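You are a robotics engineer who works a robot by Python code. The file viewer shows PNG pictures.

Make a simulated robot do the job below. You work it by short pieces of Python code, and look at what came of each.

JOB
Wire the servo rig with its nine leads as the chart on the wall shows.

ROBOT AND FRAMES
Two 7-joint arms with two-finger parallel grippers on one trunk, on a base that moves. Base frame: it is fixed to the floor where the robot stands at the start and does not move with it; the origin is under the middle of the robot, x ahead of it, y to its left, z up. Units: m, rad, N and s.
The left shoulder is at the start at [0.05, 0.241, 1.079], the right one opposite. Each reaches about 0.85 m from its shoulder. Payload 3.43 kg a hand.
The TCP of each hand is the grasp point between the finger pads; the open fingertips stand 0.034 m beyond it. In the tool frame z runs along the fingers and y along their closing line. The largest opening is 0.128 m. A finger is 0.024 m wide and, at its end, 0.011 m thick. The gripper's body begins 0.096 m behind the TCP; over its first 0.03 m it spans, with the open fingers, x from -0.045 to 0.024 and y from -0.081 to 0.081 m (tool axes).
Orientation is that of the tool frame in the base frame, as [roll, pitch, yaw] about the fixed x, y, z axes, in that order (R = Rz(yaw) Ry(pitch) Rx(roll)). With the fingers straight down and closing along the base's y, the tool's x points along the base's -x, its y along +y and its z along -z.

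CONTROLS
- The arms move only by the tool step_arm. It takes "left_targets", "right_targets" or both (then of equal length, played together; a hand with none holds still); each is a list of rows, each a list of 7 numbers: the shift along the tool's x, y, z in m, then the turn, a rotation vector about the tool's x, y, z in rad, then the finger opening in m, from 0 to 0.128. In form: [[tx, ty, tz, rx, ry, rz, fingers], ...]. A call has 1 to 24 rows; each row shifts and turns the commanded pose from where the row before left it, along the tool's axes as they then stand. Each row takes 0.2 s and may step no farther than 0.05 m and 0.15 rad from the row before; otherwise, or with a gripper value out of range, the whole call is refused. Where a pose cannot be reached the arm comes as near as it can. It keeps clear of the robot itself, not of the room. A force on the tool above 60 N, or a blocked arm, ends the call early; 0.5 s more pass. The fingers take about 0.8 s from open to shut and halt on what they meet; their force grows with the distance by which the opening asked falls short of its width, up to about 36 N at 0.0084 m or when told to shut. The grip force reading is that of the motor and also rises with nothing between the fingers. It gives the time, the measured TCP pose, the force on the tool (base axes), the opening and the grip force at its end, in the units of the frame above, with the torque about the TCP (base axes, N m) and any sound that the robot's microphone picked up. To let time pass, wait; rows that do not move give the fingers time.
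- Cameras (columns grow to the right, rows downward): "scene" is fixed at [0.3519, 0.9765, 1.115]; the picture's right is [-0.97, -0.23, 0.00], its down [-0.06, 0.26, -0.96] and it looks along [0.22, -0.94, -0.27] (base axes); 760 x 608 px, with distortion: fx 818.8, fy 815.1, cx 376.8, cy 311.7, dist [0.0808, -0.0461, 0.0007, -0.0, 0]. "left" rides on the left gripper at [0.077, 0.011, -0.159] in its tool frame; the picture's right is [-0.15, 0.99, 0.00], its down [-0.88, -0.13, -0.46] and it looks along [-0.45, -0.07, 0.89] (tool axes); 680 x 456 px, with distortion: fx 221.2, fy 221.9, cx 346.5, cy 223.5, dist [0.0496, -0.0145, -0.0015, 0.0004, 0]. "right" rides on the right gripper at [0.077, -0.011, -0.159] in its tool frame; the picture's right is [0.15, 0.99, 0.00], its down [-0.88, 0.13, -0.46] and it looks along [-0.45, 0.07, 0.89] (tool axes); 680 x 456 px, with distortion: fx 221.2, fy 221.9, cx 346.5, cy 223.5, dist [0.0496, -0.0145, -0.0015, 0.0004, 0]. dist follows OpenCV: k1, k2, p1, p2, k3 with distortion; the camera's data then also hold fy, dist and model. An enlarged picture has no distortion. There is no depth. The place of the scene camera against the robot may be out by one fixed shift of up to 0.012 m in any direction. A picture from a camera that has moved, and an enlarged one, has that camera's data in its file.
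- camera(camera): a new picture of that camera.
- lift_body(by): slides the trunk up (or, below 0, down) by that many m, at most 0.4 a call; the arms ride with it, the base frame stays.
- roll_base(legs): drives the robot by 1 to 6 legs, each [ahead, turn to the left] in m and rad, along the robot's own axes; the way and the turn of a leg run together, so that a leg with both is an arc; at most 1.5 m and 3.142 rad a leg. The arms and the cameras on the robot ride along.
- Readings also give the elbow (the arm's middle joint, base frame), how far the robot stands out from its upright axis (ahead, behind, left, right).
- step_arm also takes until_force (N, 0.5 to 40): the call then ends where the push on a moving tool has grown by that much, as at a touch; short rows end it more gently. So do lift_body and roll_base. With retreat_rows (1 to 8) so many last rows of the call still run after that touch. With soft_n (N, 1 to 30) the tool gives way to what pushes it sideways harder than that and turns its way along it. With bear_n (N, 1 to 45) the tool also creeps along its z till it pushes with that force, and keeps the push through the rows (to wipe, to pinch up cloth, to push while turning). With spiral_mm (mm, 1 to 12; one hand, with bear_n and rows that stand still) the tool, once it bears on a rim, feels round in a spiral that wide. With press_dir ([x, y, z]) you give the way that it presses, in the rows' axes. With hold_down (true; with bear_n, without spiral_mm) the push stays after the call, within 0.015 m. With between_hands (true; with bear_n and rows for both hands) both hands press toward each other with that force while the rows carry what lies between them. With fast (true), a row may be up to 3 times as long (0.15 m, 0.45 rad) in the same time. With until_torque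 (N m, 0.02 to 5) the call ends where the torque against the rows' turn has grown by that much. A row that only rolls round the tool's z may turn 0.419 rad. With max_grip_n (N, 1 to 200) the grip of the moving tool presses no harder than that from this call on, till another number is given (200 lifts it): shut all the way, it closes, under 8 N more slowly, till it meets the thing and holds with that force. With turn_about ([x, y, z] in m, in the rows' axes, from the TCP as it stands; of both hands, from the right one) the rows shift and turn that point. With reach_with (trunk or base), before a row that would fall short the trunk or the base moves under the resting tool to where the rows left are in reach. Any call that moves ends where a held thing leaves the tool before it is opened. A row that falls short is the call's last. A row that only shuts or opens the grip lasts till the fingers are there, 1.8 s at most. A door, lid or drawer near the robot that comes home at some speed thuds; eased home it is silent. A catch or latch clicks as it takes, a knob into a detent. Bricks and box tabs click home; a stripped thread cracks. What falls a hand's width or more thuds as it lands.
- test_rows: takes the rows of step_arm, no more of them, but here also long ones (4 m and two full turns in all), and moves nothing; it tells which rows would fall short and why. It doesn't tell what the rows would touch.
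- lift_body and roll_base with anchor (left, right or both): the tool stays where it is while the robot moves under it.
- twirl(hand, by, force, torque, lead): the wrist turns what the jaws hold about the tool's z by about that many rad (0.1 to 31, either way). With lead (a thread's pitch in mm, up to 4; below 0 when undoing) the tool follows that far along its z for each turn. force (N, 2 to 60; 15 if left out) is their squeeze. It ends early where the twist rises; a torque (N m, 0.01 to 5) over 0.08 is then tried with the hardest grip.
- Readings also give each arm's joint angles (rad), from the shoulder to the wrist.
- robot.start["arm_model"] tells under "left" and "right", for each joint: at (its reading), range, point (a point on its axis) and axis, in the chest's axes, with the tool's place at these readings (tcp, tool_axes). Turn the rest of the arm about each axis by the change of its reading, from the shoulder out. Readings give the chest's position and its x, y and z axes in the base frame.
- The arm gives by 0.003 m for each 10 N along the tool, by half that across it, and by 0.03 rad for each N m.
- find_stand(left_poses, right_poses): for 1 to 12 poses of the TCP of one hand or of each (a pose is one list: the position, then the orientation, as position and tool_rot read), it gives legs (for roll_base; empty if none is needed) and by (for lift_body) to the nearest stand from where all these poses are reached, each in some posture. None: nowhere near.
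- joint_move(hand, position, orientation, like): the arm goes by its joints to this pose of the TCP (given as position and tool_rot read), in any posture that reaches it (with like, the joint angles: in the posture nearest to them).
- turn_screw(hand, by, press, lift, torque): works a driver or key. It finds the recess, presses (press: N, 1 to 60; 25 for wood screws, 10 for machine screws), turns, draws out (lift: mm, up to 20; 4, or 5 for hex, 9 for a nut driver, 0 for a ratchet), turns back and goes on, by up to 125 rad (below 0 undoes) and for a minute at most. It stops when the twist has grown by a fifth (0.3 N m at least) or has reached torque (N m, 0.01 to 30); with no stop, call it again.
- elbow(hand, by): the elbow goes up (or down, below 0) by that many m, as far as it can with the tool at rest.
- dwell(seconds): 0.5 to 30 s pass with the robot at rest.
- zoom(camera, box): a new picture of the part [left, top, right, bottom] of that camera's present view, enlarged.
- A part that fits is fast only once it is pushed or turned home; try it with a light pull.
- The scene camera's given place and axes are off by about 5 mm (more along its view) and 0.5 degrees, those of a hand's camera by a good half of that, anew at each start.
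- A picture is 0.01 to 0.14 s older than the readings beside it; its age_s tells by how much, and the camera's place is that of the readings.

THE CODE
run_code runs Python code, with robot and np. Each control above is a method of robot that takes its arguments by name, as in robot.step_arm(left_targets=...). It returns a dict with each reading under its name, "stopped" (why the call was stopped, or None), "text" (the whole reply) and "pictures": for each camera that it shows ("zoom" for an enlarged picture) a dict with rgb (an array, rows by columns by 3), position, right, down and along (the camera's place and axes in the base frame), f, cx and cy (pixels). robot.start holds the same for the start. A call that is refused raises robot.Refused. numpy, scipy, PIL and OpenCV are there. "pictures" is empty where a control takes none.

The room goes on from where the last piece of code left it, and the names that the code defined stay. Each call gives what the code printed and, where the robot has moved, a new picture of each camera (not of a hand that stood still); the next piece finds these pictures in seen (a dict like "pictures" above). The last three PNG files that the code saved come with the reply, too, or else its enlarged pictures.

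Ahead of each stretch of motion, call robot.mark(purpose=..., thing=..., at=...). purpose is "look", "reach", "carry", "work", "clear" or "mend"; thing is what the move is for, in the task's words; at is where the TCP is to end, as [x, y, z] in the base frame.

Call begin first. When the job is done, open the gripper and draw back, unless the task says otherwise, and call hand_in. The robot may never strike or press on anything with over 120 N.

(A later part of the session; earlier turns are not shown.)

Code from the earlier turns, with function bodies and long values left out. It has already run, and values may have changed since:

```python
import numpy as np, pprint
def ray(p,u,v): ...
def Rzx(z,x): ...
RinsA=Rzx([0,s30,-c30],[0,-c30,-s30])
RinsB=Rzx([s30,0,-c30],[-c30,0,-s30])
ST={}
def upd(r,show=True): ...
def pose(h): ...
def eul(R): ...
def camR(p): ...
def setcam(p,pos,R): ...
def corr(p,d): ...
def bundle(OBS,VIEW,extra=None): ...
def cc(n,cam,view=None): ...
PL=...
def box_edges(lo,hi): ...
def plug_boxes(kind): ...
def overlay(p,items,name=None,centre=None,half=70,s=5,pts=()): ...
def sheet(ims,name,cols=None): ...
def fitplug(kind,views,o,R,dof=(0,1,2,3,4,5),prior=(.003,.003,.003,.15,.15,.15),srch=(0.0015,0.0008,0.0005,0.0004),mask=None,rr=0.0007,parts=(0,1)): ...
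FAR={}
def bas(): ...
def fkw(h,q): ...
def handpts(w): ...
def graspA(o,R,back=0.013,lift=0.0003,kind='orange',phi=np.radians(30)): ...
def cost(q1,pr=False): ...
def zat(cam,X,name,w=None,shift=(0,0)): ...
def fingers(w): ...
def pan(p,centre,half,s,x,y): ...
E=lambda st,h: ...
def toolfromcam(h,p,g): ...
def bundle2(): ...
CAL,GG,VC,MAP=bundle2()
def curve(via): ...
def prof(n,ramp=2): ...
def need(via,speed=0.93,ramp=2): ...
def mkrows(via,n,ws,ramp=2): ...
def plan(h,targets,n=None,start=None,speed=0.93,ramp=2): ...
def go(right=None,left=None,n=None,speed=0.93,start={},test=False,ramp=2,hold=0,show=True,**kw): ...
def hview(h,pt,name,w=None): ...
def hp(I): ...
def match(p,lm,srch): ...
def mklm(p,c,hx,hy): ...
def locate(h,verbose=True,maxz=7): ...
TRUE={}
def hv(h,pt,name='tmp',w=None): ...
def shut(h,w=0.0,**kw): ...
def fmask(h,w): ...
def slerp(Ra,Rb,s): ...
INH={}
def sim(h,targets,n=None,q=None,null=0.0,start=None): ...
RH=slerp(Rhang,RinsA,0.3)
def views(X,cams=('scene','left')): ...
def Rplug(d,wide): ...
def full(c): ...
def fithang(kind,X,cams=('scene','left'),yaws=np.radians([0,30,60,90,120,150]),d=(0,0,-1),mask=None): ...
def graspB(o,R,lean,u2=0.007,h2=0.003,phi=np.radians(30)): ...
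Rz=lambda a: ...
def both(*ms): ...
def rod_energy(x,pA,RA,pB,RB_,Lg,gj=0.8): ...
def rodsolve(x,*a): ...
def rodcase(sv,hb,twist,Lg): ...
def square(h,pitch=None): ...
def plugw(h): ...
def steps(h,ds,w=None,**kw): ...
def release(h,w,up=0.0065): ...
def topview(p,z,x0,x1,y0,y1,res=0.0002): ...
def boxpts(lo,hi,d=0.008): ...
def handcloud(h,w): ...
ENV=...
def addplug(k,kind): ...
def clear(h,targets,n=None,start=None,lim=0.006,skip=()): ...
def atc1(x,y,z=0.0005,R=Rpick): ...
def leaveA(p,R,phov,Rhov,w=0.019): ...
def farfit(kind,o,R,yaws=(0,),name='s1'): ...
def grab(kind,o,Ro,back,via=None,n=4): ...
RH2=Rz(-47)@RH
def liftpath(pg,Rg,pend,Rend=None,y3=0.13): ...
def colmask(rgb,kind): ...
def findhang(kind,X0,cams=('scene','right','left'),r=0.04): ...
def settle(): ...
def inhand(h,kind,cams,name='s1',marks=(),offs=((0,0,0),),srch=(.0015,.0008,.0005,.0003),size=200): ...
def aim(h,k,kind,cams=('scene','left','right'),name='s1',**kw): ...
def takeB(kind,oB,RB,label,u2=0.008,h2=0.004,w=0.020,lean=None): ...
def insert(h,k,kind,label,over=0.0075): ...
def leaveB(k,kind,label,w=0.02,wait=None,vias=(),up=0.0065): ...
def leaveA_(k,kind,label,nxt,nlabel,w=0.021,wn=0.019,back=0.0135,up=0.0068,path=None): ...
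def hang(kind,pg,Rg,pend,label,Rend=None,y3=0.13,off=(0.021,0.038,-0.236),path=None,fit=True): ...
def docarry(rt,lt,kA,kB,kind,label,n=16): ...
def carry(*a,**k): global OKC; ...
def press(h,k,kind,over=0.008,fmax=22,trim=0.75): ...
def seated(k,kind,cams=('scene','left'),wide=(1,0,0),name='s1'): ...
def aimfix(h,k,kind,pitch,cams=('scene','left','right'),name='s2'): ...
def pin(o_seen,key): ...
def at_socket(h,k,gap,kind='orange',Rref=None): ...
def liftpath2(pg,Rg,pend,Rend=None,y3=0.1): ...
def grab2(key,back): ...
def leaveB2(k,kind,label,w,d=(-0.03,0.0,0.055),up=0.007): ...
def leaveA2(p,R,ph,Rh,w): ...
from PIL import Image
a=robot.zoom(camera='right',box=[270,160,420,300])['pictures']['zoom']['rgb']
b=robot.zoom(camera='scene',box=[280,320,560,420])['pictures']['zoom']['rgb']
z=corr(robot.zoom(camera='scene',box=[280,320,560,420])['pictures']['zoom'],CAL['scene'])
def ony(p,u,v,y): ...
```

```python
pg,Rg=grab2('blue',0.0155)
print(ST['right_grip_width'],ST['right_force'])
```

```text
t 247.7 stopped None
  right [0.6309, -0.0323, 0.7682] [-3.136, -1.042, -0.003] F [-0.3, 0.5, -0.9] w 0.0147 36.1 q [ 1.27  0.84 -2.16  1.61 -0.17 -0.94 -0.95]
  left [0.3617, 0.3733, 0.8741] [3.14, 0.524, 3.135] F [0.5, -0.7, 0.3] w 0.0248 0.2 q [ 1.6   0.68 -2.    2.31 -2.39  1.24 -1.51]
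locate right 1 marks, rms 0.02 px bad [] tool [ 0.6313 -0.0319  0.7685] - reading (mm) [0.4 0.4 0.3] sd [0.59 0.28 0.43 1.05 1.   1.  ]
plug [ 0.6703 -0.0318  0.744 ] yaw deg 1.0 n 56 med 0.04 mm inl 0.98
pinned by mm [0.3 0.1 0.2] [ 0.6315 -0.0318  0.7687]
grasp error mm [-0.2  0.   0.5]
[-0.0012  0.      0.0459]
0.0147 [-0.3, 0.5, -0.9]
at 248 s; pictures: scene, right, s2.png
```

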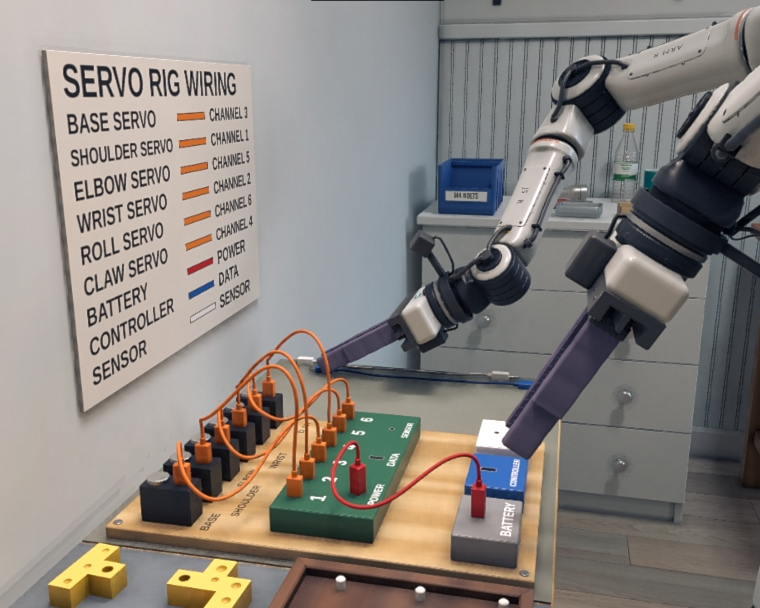

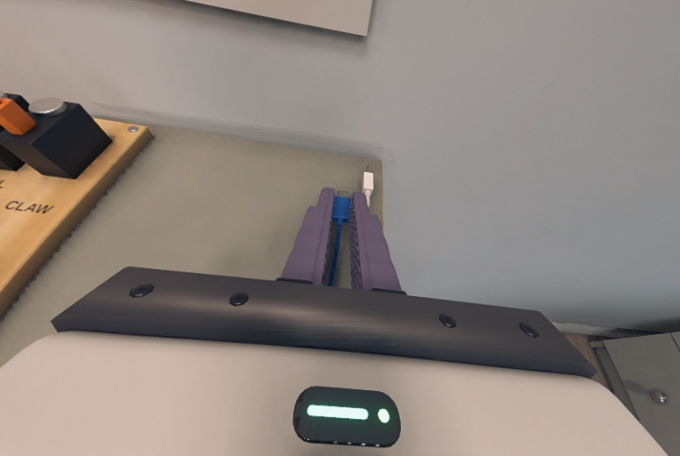

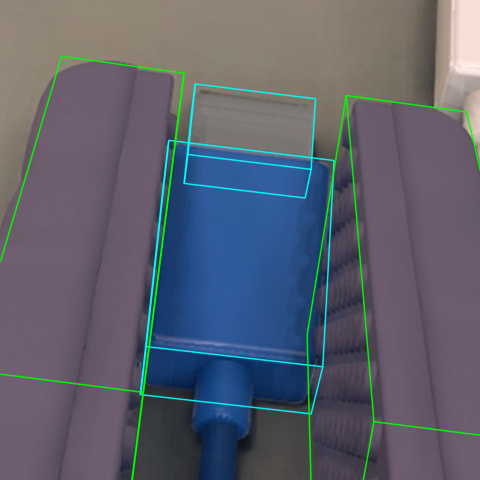

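```python
def liftpath3(pg,Rg,pend,Rend=None,y3=0.1,dy=0.006):
    return [(pg+[-0.04,0.002,0.08],slerp(Rg,RinsA,0.17)),(np.array([0.52,pg[1]+dy,0.96]),slerp(Rg,RinsA,0.62)),(np.array([0.46,y3,pend[2]-0.02]),Rz(-8)@RH),(np.array(pend),RH2 if Rend is None else Rend)]
pend=[0.425,0.215,1.095]
rt=liftpath3(pg,Rg,pend,None,0.095);lt=[(np.array([0.37,0.32,0.905]),RinsB,0.024),(np.array([0.383,0.27,0.917]),RinsB,0.024)]
clear('right',rt,start=TRUE['right']);clear('left',lt,start=TRUE['left']);n=min(24,need([pose('right')]+rt)+1)
r=go(right=rt,left=lt,start=TRUE,test=True,n=n)
rows,Ps,Rs=plan('right',rt,n,TRUE['right']);print(np.array(Ps).round(3))
```

```text
clearance right {}
clearance left {}
23 every row is in reach
[[ 0.626 -0.032  0.782]
 [ 0.615 -0.031  0.804]
 [ 0.601 -0.03   0.832]
 [ 0.588 -0.03   0.855]
 [ 0.577 -0.029  0.873]
 [ 0.567 -0.029  0.888]
 [ 0.558 -0.028  0.901]
 [ 0.549 -0.028  0.915]
 [ 0.54  -0.028  0.929]
 [ 0.53  -0.027  0.944]
 [ 0.519 -0.026  0.962]
 [ 0.507 -0.016  0.984]
 [ 0.496  0.001  1.008]
 [ 0.486  0.024  1.03 ]
 [ 0.476  0.05   1.051]
 [ 0.467  0.076  1.067]
 [ 0.458  0.1    1.077]
 [ 0.45   0.124  1.083]
 [ 0.442  0.147  1.088]
 [ 0.436  0.17   1.092]
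 [ 0.43   0.193  1.094]
 [ 0.427  0.208  1.095]
 [ 0.425  0.215  1.095]]
at 248 s; pictures: scene
```

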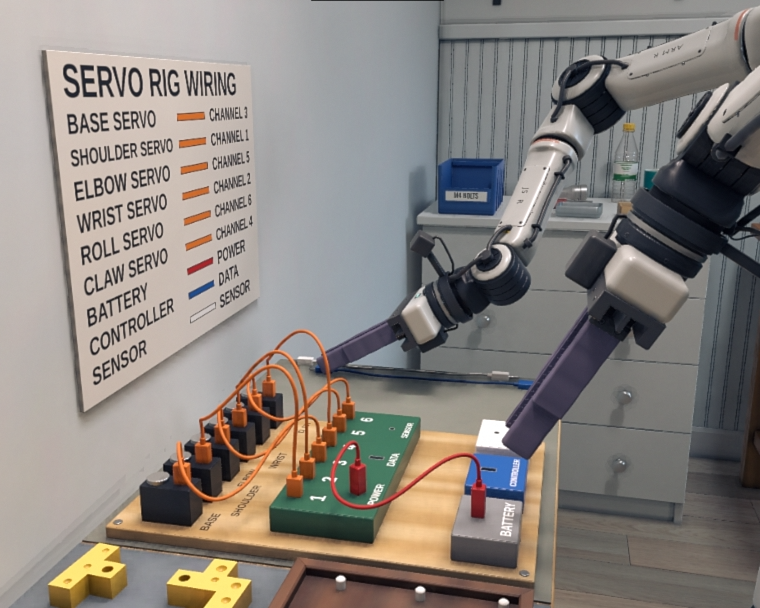

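```python
robot.mark(purpose='carry',thing='blue lead',at=[float(a) for a in pend]);go(right=rt,left=lt,start=TRUE,n=n);settle()
upd(robot.dwell(seconds=0.8),False);settle();locate('left');locate('right')
X=findhang('blue',np.array(pend)+(0.025,0.04,-0.243))
oB,RB=fithang('blue',X,('scene','left','right'),mask=both(fmask('left',0.024),fmask('right',0.015)))
```

```text
t 252.8 stopped None
  right [0.4242, 0.2167, 1.0933] [-3.138, 0.159, -2.392] F [-0.3, 1.1, -0.5] w 0.0147 35.7 q [ 2.11  0.44 -1.75  1.75  1.95 -1.43  0.73]
  left [0.3841, 0.2702, 0.9179] [-3.137, 0.524, -3.136] F [0.2, 0.3, 0.4] w 0.0248 0.1 q [ 1.64  0.32 -1.83  2.15 -2.18  1.4  -1.41]
locate left 16 marks, rms 0.12 px bad [] tool [0.3829 0.2712 0.9175] - reading (mm) [-1.2  0.9 -0.4] sd [0.2  0.2  0.12 0.55 0.5  0.49]
locate right 11 marks, rms 0.08 px bad [] tool [0.4251 0.2156 1.0933] - reading (mm) [ 0.8 -0.8  0.1] sd [0.4  0.43 0.31 0.87 0.77 0.66]
hanging body near [0.4505 0.2555 0.86  ] score 1.80
plug [0.4497 0.2525 0.8456] dir [-0.01  -0.092 -0.996] wide [ 0.965  0.261 -0.033] yaw deg 15.1 n 221 med 0.08 mm inl 0.90
at 257 s; pictures: scene, right, left, s1.png
```

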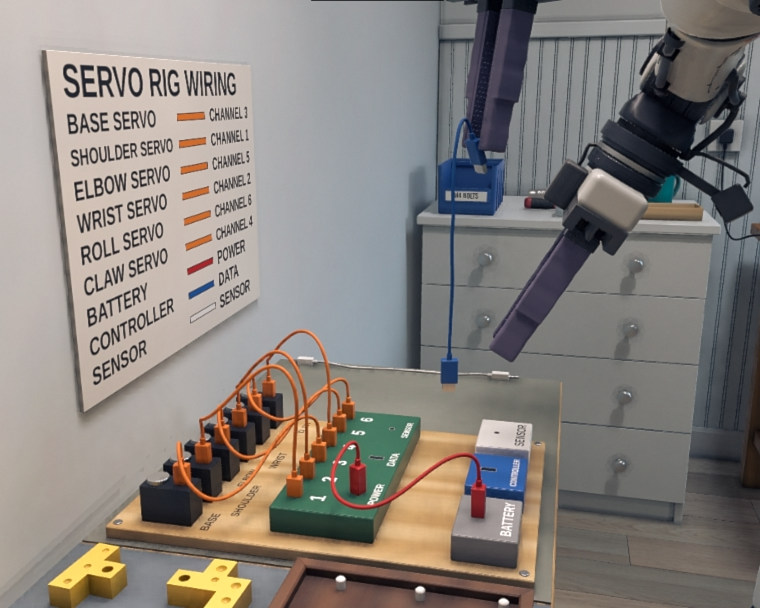

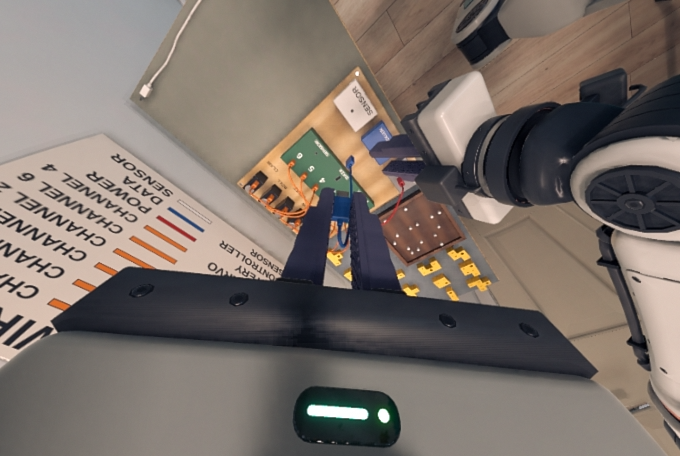

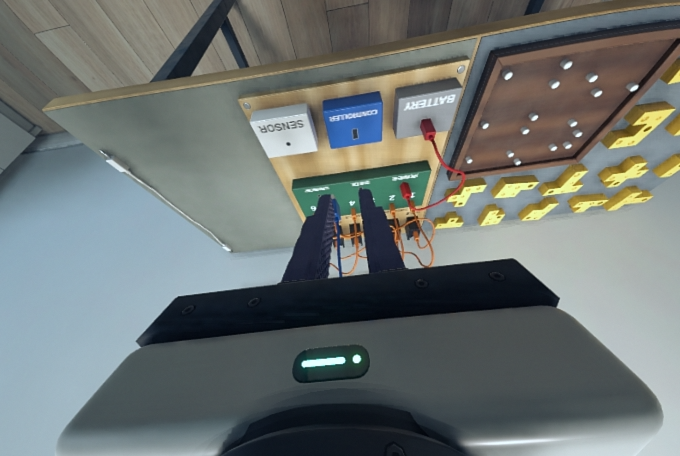

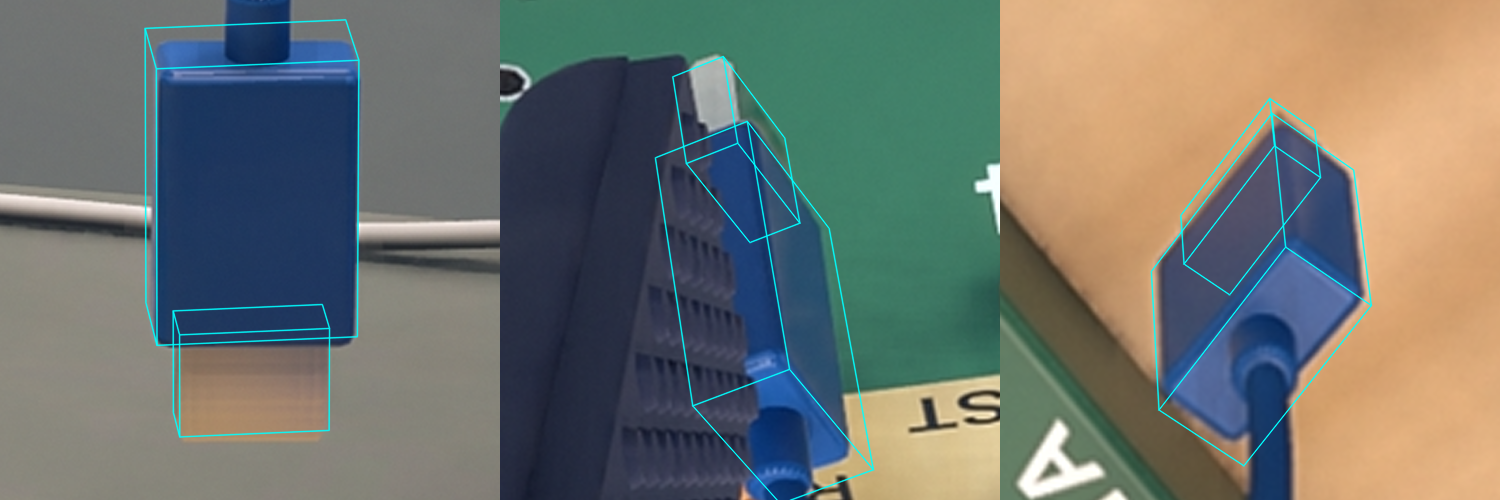

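```python
for i in range(3):
    v=zat('scene',oB,'tmp');m=colmask(v['rgb'],'blue');ys,xs=np.nonzero(m);print(xs.mean().round(2),ys.mean().round(2),m.sum())
```

```text
385.3 210.87 18461
385.29 210.9 18458
385.28 210.86 18462
at 257 s; pictures: 1530_zoom.png, 1532_zoom.png, 1534_zoom.png
```

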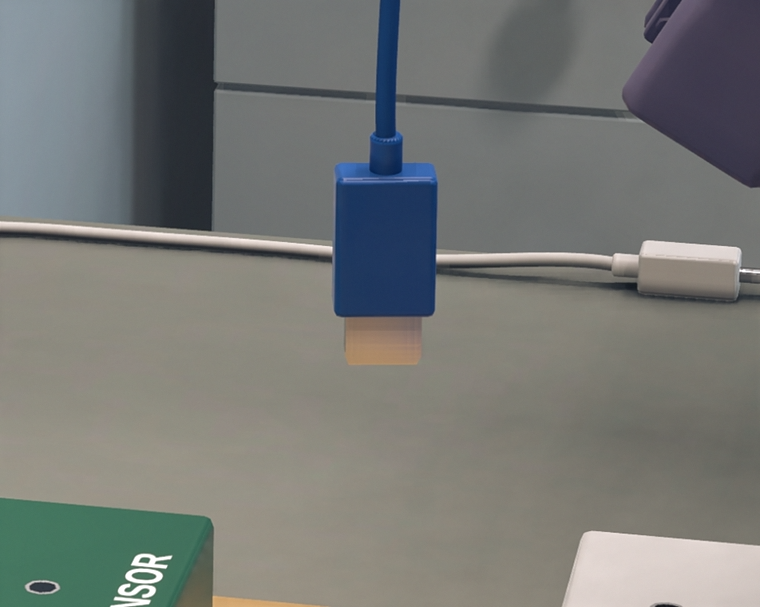

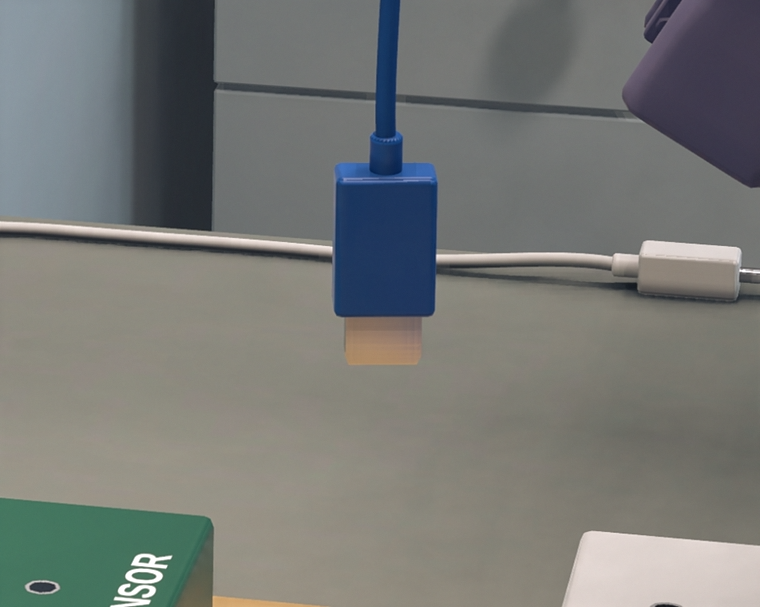

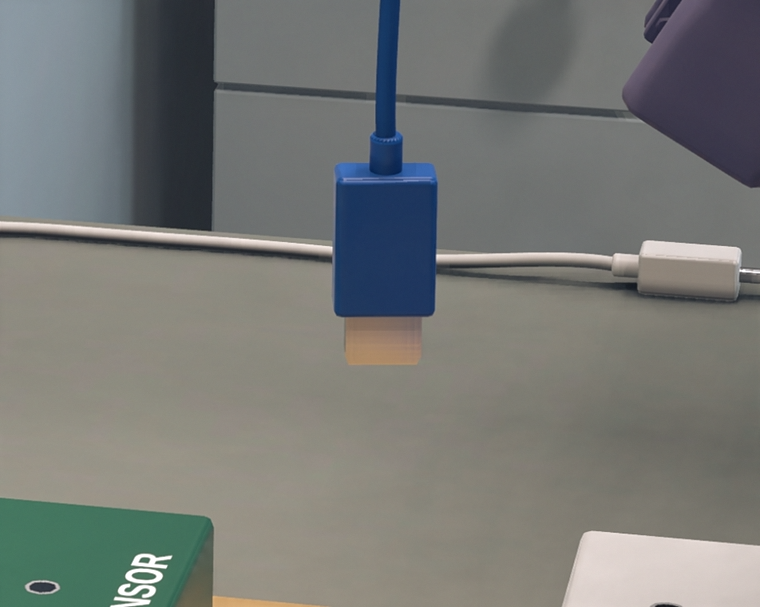

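```python
vs=views(oB,('scene','left','right'));mk=both(fmask('left',0.024),fmask('right',0.015));old=dict(PL['blue']);res=[]
for L in(0.022,0.023,0.024):
  for H in(0.007,0.008):
    for Wd in (0.0155,0.016):
      PL['blue'].update(L=L,H=H,W=Wd)
      o,R,info=fitplug('blue',vs,oB,Rplug([0,0,-1],[1,0.2,0]),prior=(.003,.003,.003,.5,.2,.2),srch=(.0015,.001,.0006,.0004),mask=mk,parts=(0,))
      print(L,H,Wd,o.round(4),R[:,0].round(3),'yaw %.1f'%np.degrees(np.arctan2(R[1,1],R[0,1])),info);res.append((int(info.split()[1])*float(info.split()[-1]),L,H,Wd,o,R))
_,L,H,Wd,o,R=max(res,key=lambda a:a[0]);PL['blue'].update(L=L,H=H,W=Wd);print(L,H,Wd)
hf=lambda v:int(0.02*v['f']/((o-v['position'])@v['along']))
sheet([overlay(v,[('blue',o,R)],centre=o-R[:,0]*0.006,half=hf(v),s=250/hf(v)) for v in vs],'s1')
```

```text
0.022 0.007 0.0155 [0.4495 0.2526 0.8446] [ 0.005 -0.065 -0.998] yaw 12.5 n 232 med 0.06 mm inl 0.84
0.022 0.007 0.016 [0.4494 0.2518 0.8463] [-0.011 -0.113 -0.994] yaw 10.9 n 221 med 0.08 mm inl 0.90
0.022 0.008 0.0155 [0.4495 0.2524 0.8449] [ 0.005 -0.062 -0.998] yaw 10.9 n 262 med 0.07 mm inl 0.91
0.022 0.008 0.016 [0.4494 0.2525 0.8461] [-0.01  -0.056 -0.998] yaw 10.7 n 253 med 0.10 mm inl 0.75
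0.023 0.007 0.0155 [0.4495 0.2519 0.8454] [ 0.004 -0.102 -0.995] yaw 11.6 n 231 med 0.07 mm inl 0.89
0.023 0.007 0.016 [0.4497 0.2526 0.8446] [ 0.002 -0.064 -0.998] yaw 11.8 n 243 med 0.07 mm inl 0.86
0.023 0.008 0.0155 [0.4494 0.2524 0.8451] [ 0.    -0.057 -0.998] yaw 11.5 n 286 med 0.07 mm inl 0.91
0.023 0.008 0.016 [0.4495 0.2524 0.8451] [-0.007 -0.054 -0.999] yaw 10.7 n 286 med 0.13 mm inl 0.69
0.024 0.007 0.0155 [0.4495 0.2525 0.8446] [ 0.004 -0.069 -0.998] yaw 12.4 n 268 med 0.08 mm inl 0.87
0.024 0.007 0.016 [0.4497 0.2524 0.8445] [ 0.003 -0.075 -0.997] yaw 11.7 n 268 med 0.08 mm inl 0.93
0.024 0.008 0.0155 [0.4495 0.2523 0.8448] [ 0.001 -0.056 -0.998] yaw 12.3 n 272 med 0.08 mm inl 0.95
0.024 0.008 0.016 [0.4497 0.2523 0.8447] [ 0.002 -0.055 -0.998] yaw 11.8 n 239 med 0.07 mm inl 0.80
0.023 0.008 0.0155
at 257 s; pictures: s1.png
```

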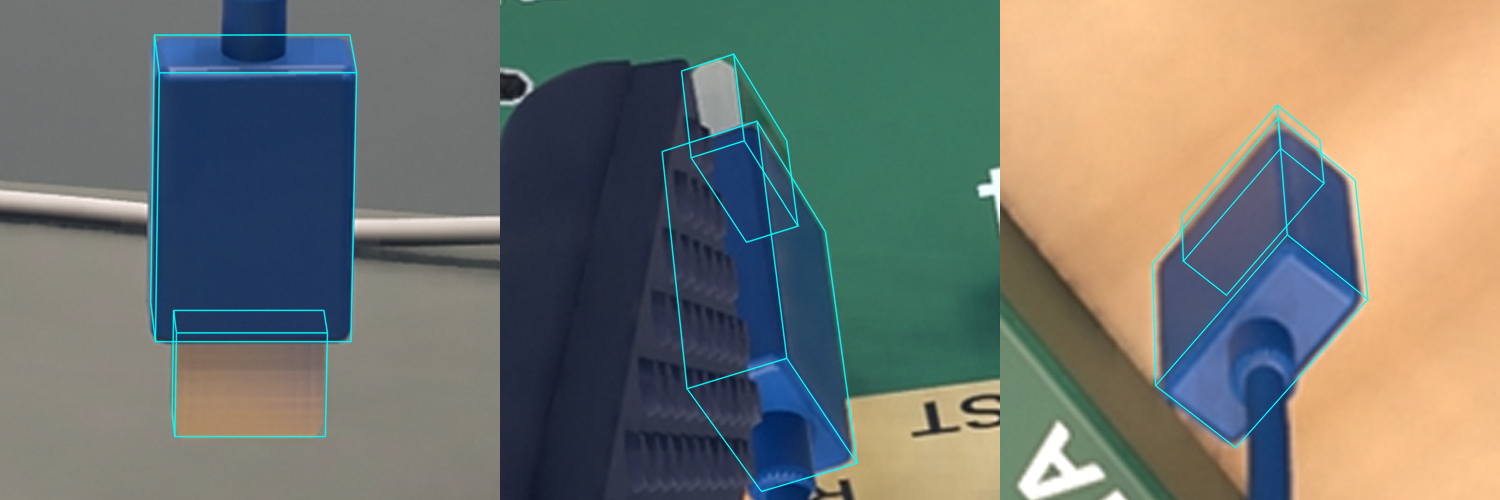

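```python
PL['blue'].update(L=0.0233,W=0.0157,H=0.008,tl=0.0087)
oB=o+[0,0,-0.0002];RB=R
res=takeB('blue',oB,RB,'blue lead',u2=0.009,h2=0.006,w=0.020)
print(ST['left_grip_width'])
```

```text
clearance left {}
7 every row is in reach
t 259.8 stopped None
  right [0.4243, 0.2164, 1.0932] [-3.141, 0.157, -2.39] F [-0.5, 0.1, -0.9] w 0.0147 35.9 q [ 2.11  0.44 -1.75  1.75  1.95 -1.43  0.73]
  left [0.4357, 0.2515, 0.8861] [-3.083, 0.515, -2.909] F [-0.2, 0.3, 0.6] w 0.007 35.5 q [ 1.55  0.19 -1.83  1.87 -2.2   1.38 -1.32]
locate left 15 marks, rms 0.13 px bad [] tool [0.435  0.2511 0.8868] - reading (mm) [-0.7 -0.4  0.7] sd [0.17 0.16 0.08 0.51 0.49 0.48]
locate right 9 marks, rms 0.08 px bad [] tool [0.4251 0.2156 1.0933] - reading (mm) [ 0.8 -0.8  0.1] sd [0.42 0.44 0.45 0.87 0.82 0.78]
left plug [0.4516 0.2521 0.8448] dir [ 0.007 -0.052 -0.999] wide [ 0.979  0.203 -0.003] n 83 med 0.04 mm inl 0.94 | in hand [ 0.0065 -0.0002  0.0447] pitch 29.8
0.007
at 260 s; pictures: scene, left, s1.png
```

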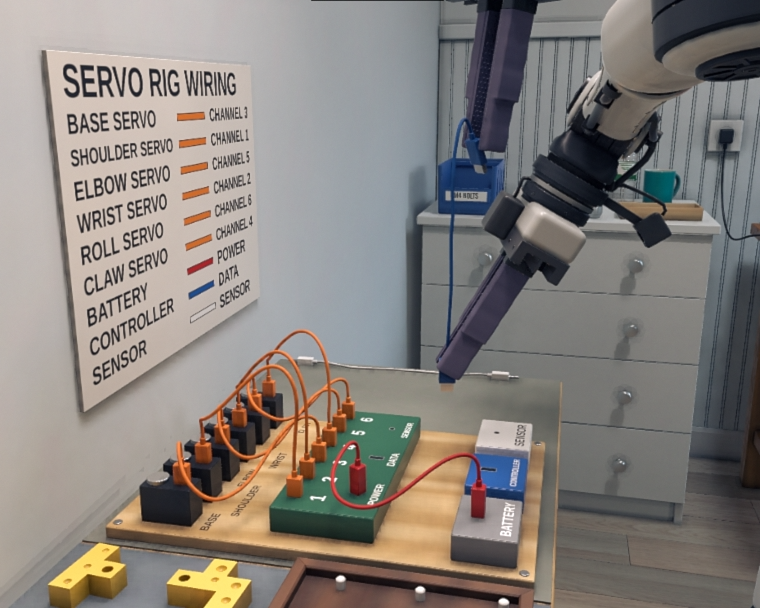

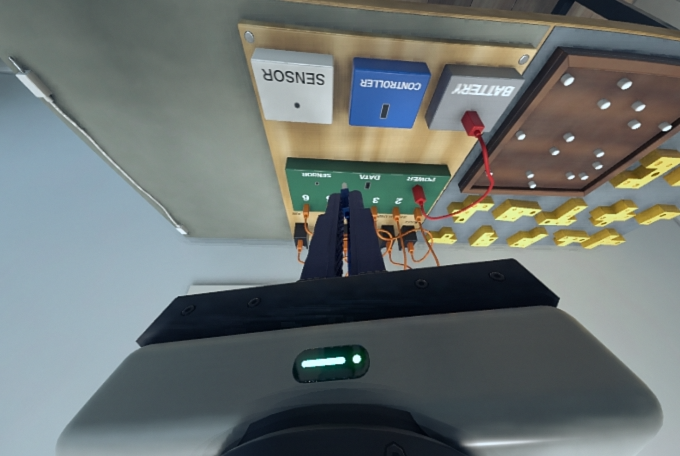

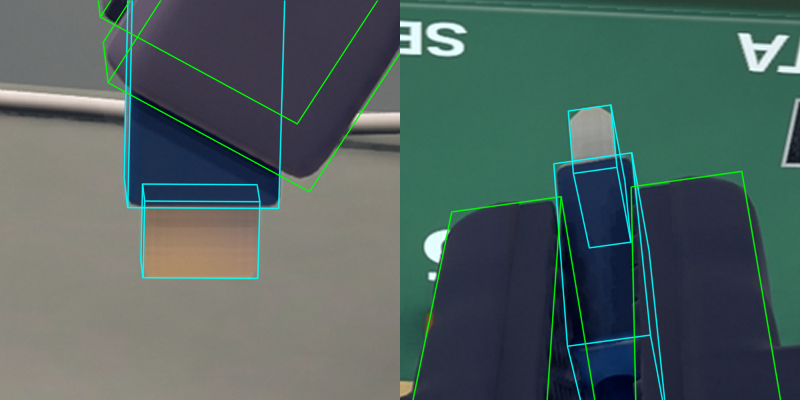

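```python
square('left',30);Rr=TRUE['right'][1]
rt,lt=carry('hD','C','blue',RA=None,viaA=lambda p,R:[(np.array([0.478,p[1]-0.045,0.99]),slerp(Rr,R,0.5)),(p+[-0.002,-0.01,0.045],R)],viaB=lambda p,R:[(p+[0.012,-0.012,0.04],R)])
print(OKC,rt[-1][0],eul(rt[-1][1]),lt[-1][0],eul(lt[-1][1]),INH['right'])
# hand-to-hand distance along the way
from scipy.spatial import cKDTree
_,Pr,Rr_=plan('right',rt,16,TRUE['right']);_,Pl,Rl_=plan('left',lt,16,TRUE['left'])
print([round(1000*cKDTree(a+handcloud('right',0.015)@b.T).query(c+handcloud('left',0.008)@d.T)[0].min()) for a,b,c,d in zip(Pr,Rr_,Pl,Rl_)])
print([round(1000*np.linalg.norm((a+b@INH['right'][0])-(c+d@INH['left'][0]))) for a,b,c,d in zip(Pr,Rr_,Pl,Rl_)])
Image.fromarray(robot.camera(camera='scene')['pictures']['scene']['rgb'][300:560,200:560]).save('s1.png')
```

```text
clearance right {}
clearance left {}
16 every row is in reach
True [0.5117 0.2644 0.8315] [3.141592653589793, 0.5289515564101013, -1.5707963267948966] [0.3899 0.2888 0.8324] [3.141592653589793, 0.5235987755982991, 3.141592653589793] (array([-0.0012,  0.    ,  0.0459]), array([[ 0.5046,  0.    ,  0.8633],
       [-0.    , -1.    ,  0.    ],
       [ 0.8633,  0.    , -0.5046]]))
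[18, 19, 23, 27, 32, 39, 45, 51, 58, 66, 70, 72, 70, 68, 69, 70]
[201, 190, 173, 158, 144, 132, 121, 114, 110, 110, 109, 108, 106, 105, 105, 105]
at 260 s; pictures: scene, s1.png
```

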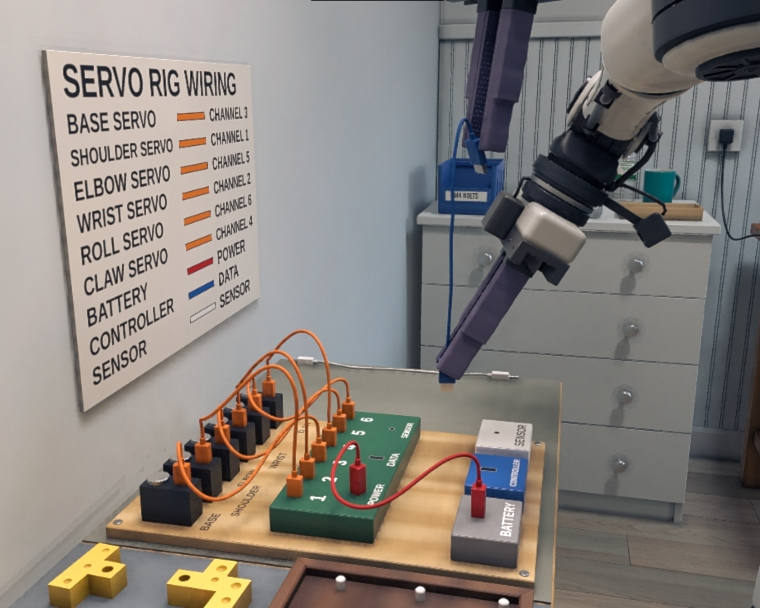

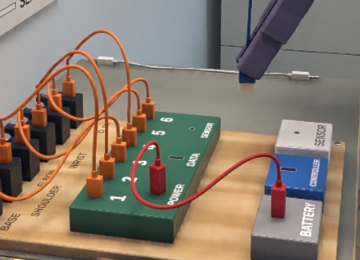

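```python
if OKC: docarry(rt,lt,'hD','C','blue','blue lead')
```

```text
t 263.3 stopped None
  right [0.5107, 0.2644, 0.8329] [-3.139, 0.532, -1.575] F [0.9, -0.3, 0.7] w 0.0147 36.1 q [ 1.39  0.48 -1.76  1.41  1.72 -0.8  -0.53]
  left [0.3906, 0.2897, 0.8308] [-3.136, 0.521, -3.14] F [-0.6, 0.2, 0.1] w 0.007 35.8 q [ 1.48  0.34 -1.99  2.06 -2.42  1.27 -1.39]
locate left 10 marks, rms 0.13 px bad [] tool [0.3893 0.2897 0.8315] - reading (mm) [-1.3 -0.   0.7] sd [0.16 0.15 0.1  0.55 0.56 0.42]
locate right 17 marks, rms 0.20 px bad [] tool [0.5111 0.2644 0.8326] - reading (mm) [ 0.4 -0.  -0.3] sd [0.08 0.1  0.04 0.46 0.31 0.26]
left plug [0.4059 0.2892 0.7896] dir [ 0.008 -0.007 -1.   ] wide [ 1.    -0.002  0.008] n 143 med 0.07 mm inl 0.97 | in hand [ 0.0065 -0.0002  0.0445] pitch 29.5
   tip - socket (mm) [-0.73  0.55  4.14]
right plug [0.5113 0.2884 0.7937] dir [ 0.001 -0.041 -0.999] wide [ 1.    -0.003  0.001] n 170 med 0.06 mm inl 1.00 | in hand [-0.001  -0.0002  0.0458] pitch 32.8
   tip - socket (mm) [-0.31 -0.43  8.23]
at 263 s; pictures: scene, right, left, s1.png, s2.png
```

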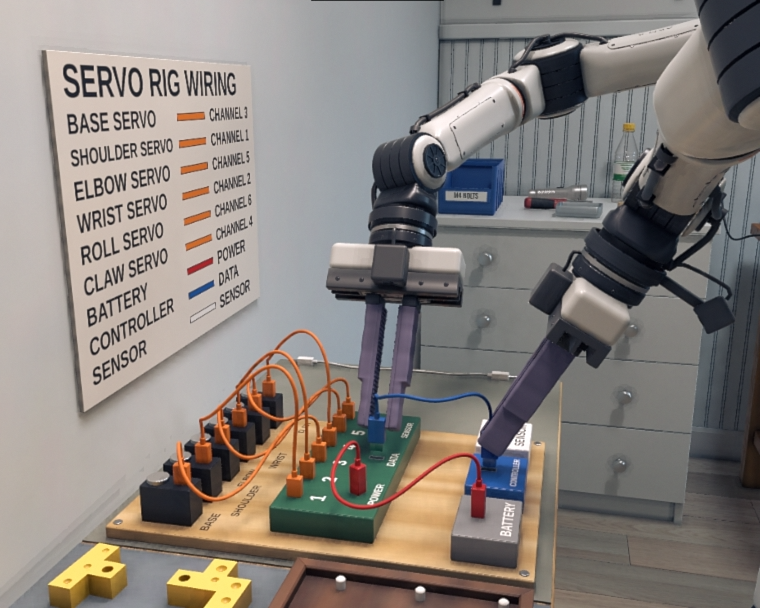

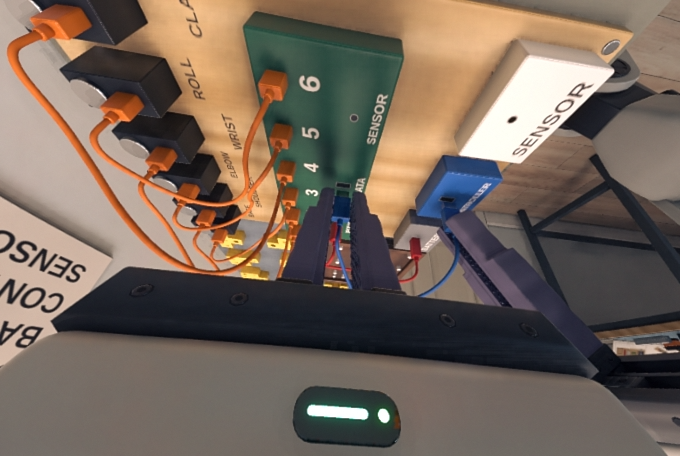

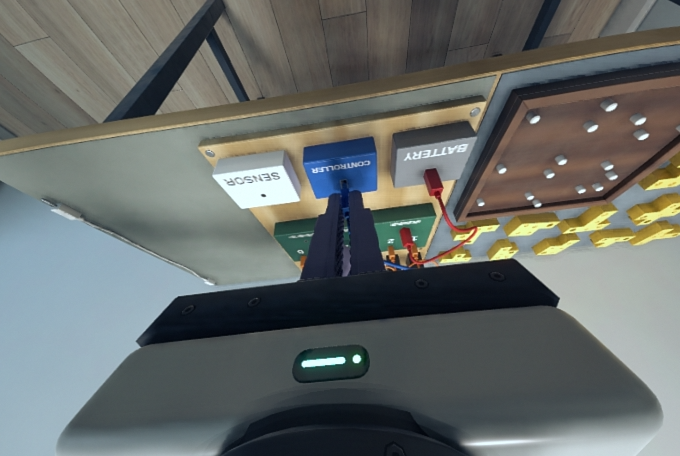

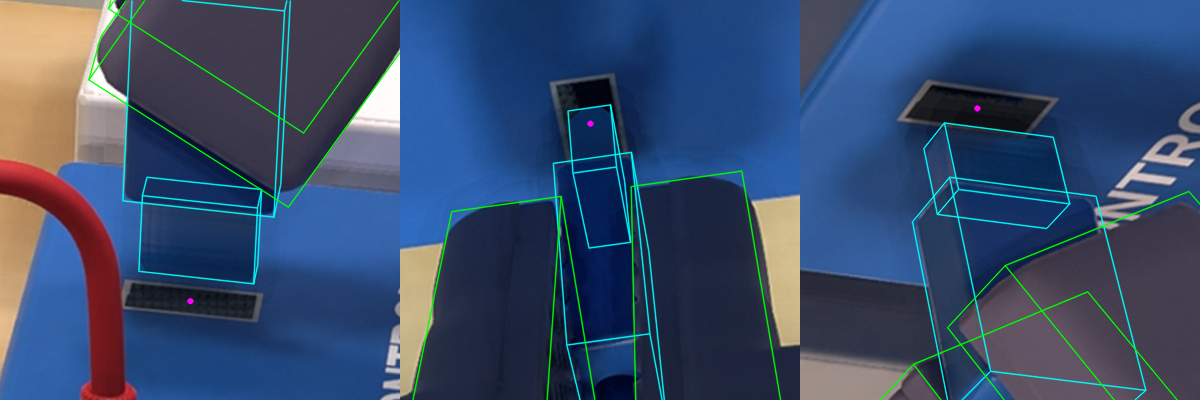

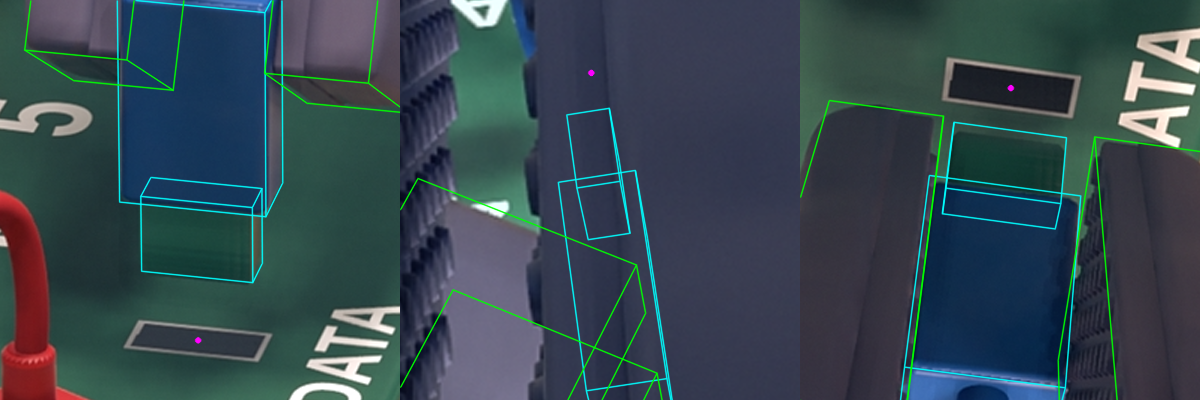

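```python
ok=insert('left','C','blue','the controller')
if ok:
    leaveB2('C','blue','the controller',0.020,d=(-0.03,-0.015,0.055))
    seated('C','blue',('scene','left','right'))
    aimfix('right','hD','blue',30.3)
```

```text
left t 265.3 stopped None F [-3.6, 3.3, 14.8] heard snap
locate left 10 marks, rms 0.15 px bad [] tool [0.3899 0.2888 0.8184] - reading (mm) [-0.4  0.5  0.6] sd [0.15 0.14 0.09 0.52 0.55 0.4 ]
front face - socket (mm) [ 0.2  -0.12 -0.03] OK
left t 266.4 stopped None [0.3895, 0.289, 0.8188] F [0.5, 0.8, -1.0] T [0.0, -0.01, -0.03] w 0.02 {'left_mean force': [-0.03, -0.08, 0.03], 'right_mean force': [0.09, -0.24, 0.38]}
5 every row is in reach
locate left 6 marks, rms 0.15 px bad [] tool [0.3599 0.2747 0.8736] - reading (mm) [-0.7  0.8  0.2] sd [0.25 0.23 0.16 0.78 0.77 0.57]
locate right 16 marks, rms 0.18 px bad [] tool [0.5108 0.2643 0.8325] - reading (mm) [-0.4  0.2  1.2] sd [0.08 0.1  0.04 0.47 0.32 0.27]
C front face over the surface -0.14 mm n 292 med 0.11 mm inl 0.90
right n 156 med 0.05 mm inl 1.00 in hand [-0.0013 -0.0001  0.0459] tip - socket (mm) [-0.6   0.19  8.12] dir [ 0.002  0.002 -1.   ]
at 268 s; pictures: scene, left, s1.png, s2.png
```

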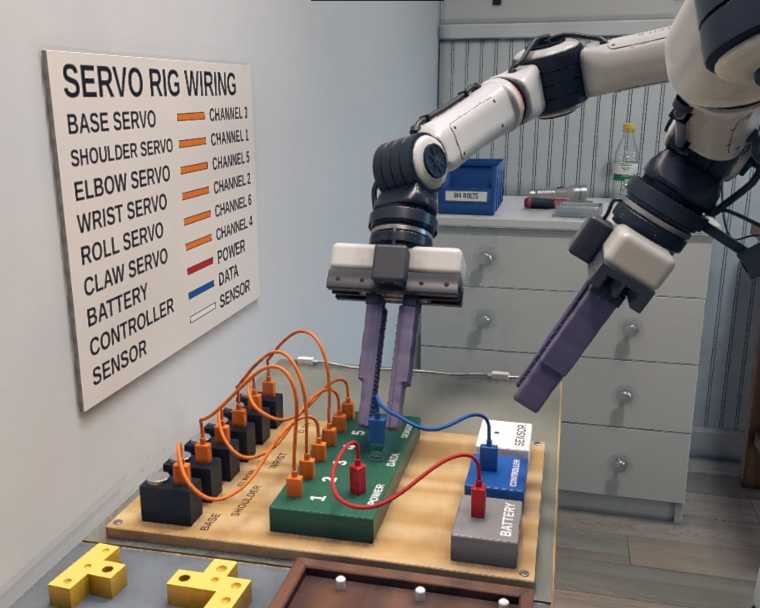

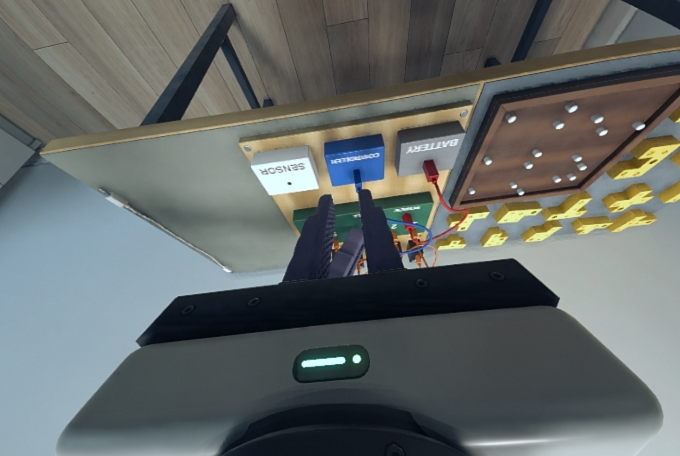

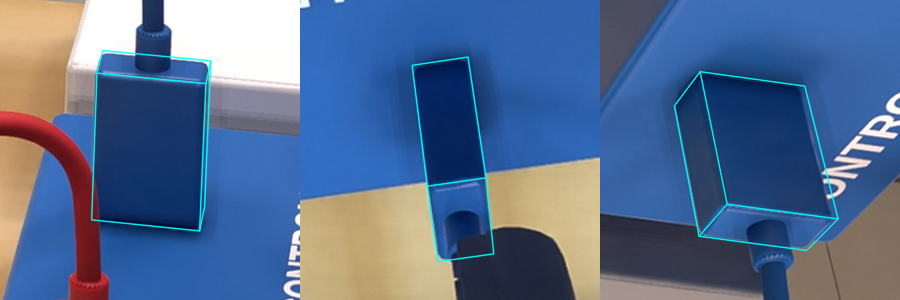

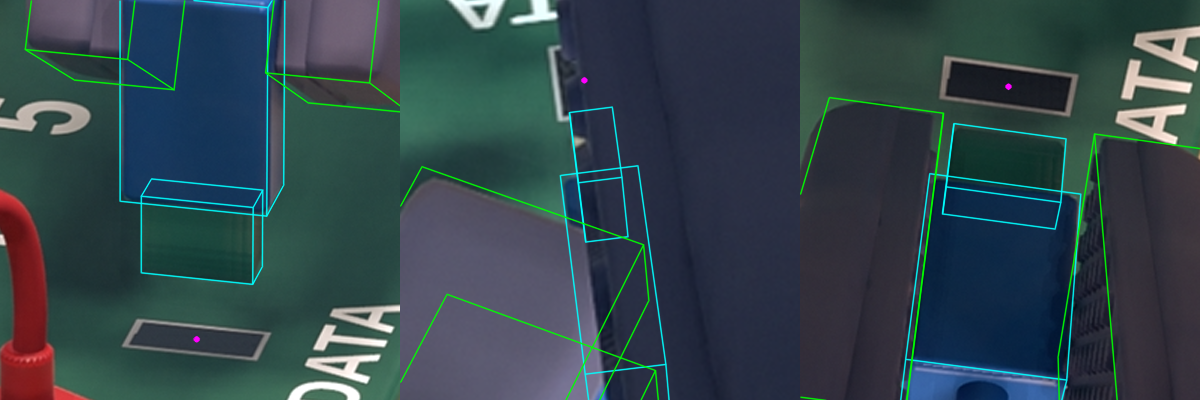

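```python
ok=insert('right','hD','blue','DATA',over=0.0075)
ims=seated('hD','blue',('scene','right'))
```

```text
right t 270.1 stopped None F [-2.6, -5.5, 13.0] heard snap
locate right 13 marks, rms 0.21 px bad [] tool [0.5116 0.2639 0.8155] - reading (mm) [-1.1 -0.  -0.5] sd [0.08 0.09 0.04 0.46 0.32 0.24]
front face - socket (mm) [ 0.25  0.01 -0.05] OK
hD front face over the surface 0.14 mm n 115 med 0.12 mm inl 0.99
at 270 s; pictures: scene, right, s1.png
```

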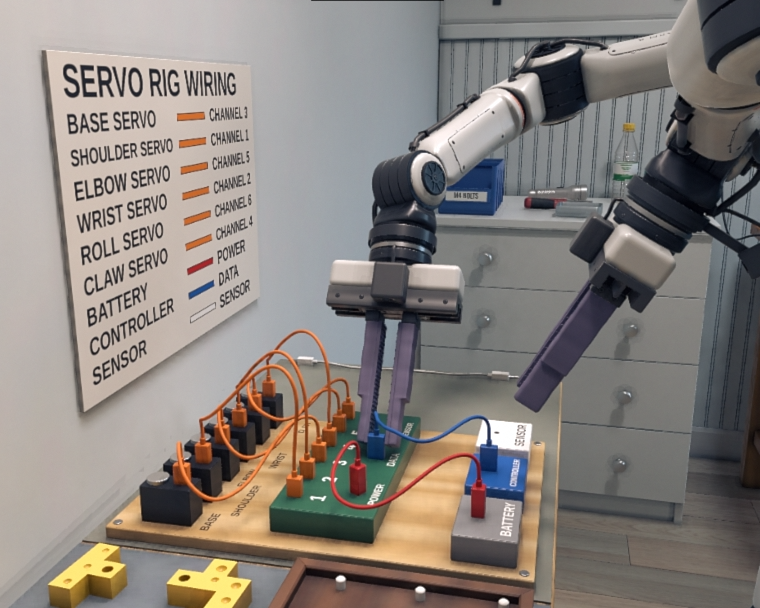

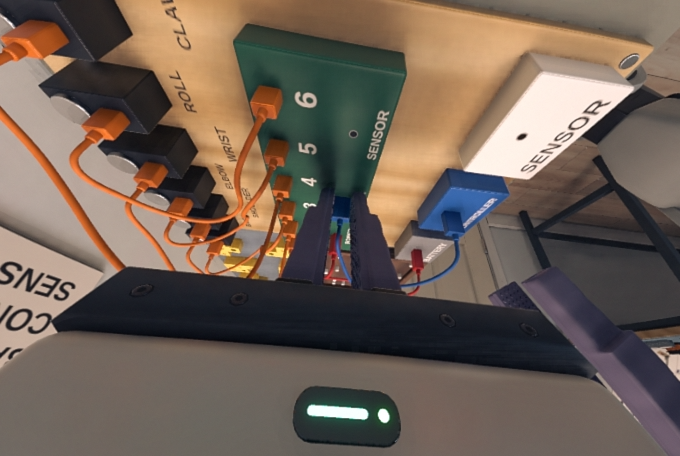

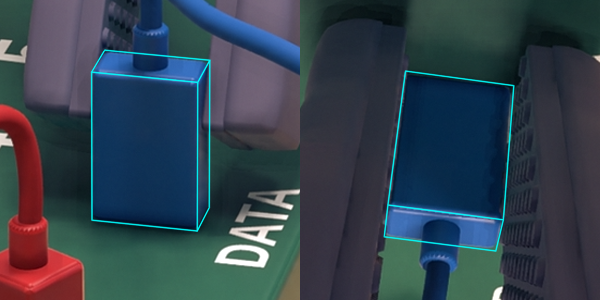

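```python
v=zat('scene',FAR['white'][1],'tmp');o_,R_,info=fitplug('white',[v],FAR['white'][1],FAR['white'][2],dof=(0,),parts=(0,));print('white by scene',o_,info)
res=leaveA_('hD','blue','DATA','white','white lead',w=0.027,wn=0.018,back=0.0145,up=0.007,path=leaveA2)
ims=seated('hD','blue',('scene','left'))
```

```text
white by scene [ 0.7045 -0.0557  0.7451] n 94 med 0.11 mm inl 0.86
right t 271.4 stopped None [0.5126, 0.2642, 0.8163] F [-0.4, 0.1, -0.6] T [-0.02, -0.02, 0.03] w 0.0267 {'left_mean force': [-0.36, 0.16, -0.01], 'right_mean force': [0.25, -0.05, 0.26]}
clearance right {'arches': (np.float64(-0.7), 0.03)}
19 every row is in reach
locate right 0 marks, rms 0.00 px bad [] tool [ 0.6592 -0.0556  0.7842] - reading (mm) [0.6 0.4 1.9] sd [0.68 0.68 0.67 1.05 1.05 1.06]
locate left 8 marks, rms 0.21 px bad [] tool [0.36   0.2745 0.8729] - reading (mm) [ 0.3 -0.7  0.4] sd [0.23 0.21 0.15 0.68 0.68 0.54]
plug [ 0.7053 -0.0552  0.7451] yaw deg 0.5 n 103 med 0.02 mm inl 1.00
hD front face over the surface 0.33 mm n 166 med 0.08 mm inl 0.98
at 276 s; pictures: scene, right, s2.png, s1.png
```

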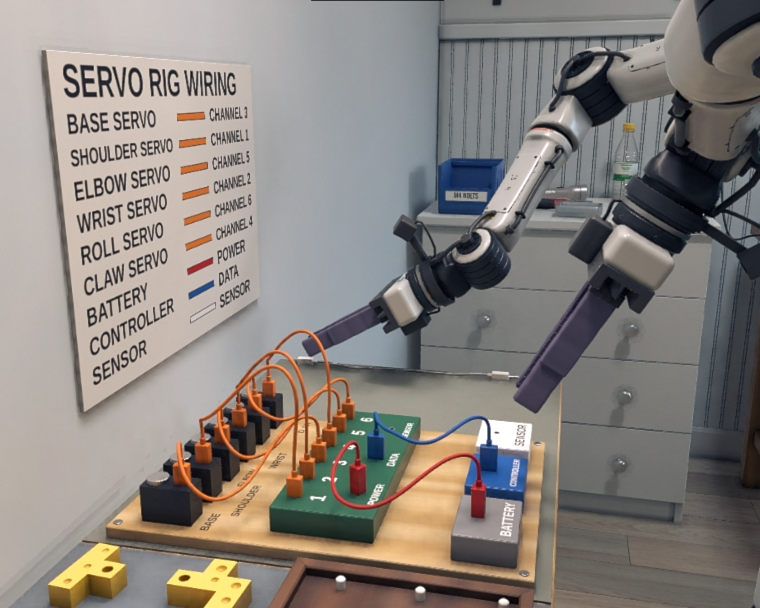

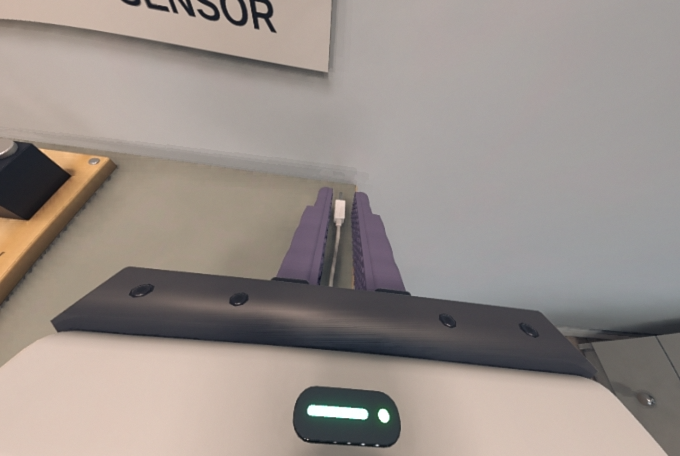

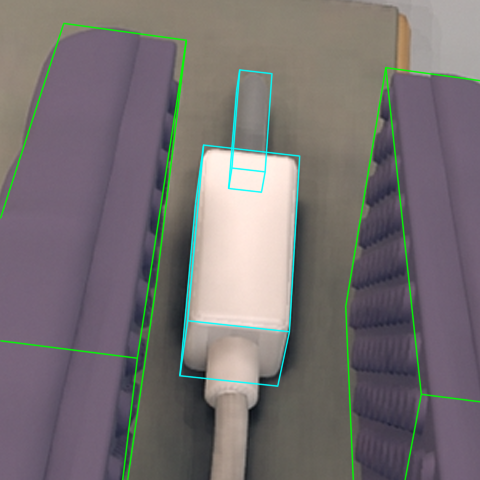

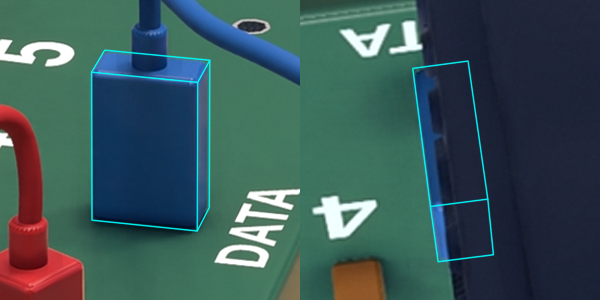

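```python
o,Ro=res;pin(o,'white');p,Rt=TRUE['right']
v=zat('scene',p+Rt@[0,0,0.02],'tmp')
sheet([overlay(v,[('white',FAR['white'][1],FAR['white'][2]),(fingers(ST['right_grip_width']),p,Rt,(0,255,0))],centre=p+Rt@[0,0,0.03],half=150,s=2.5)],'s1')
```

```text
pinned by mm [-0.5 -0.5 -0.4] [ 0.6587 -0.0561  0.7839]
at 276 s; pictures: s1.png
```

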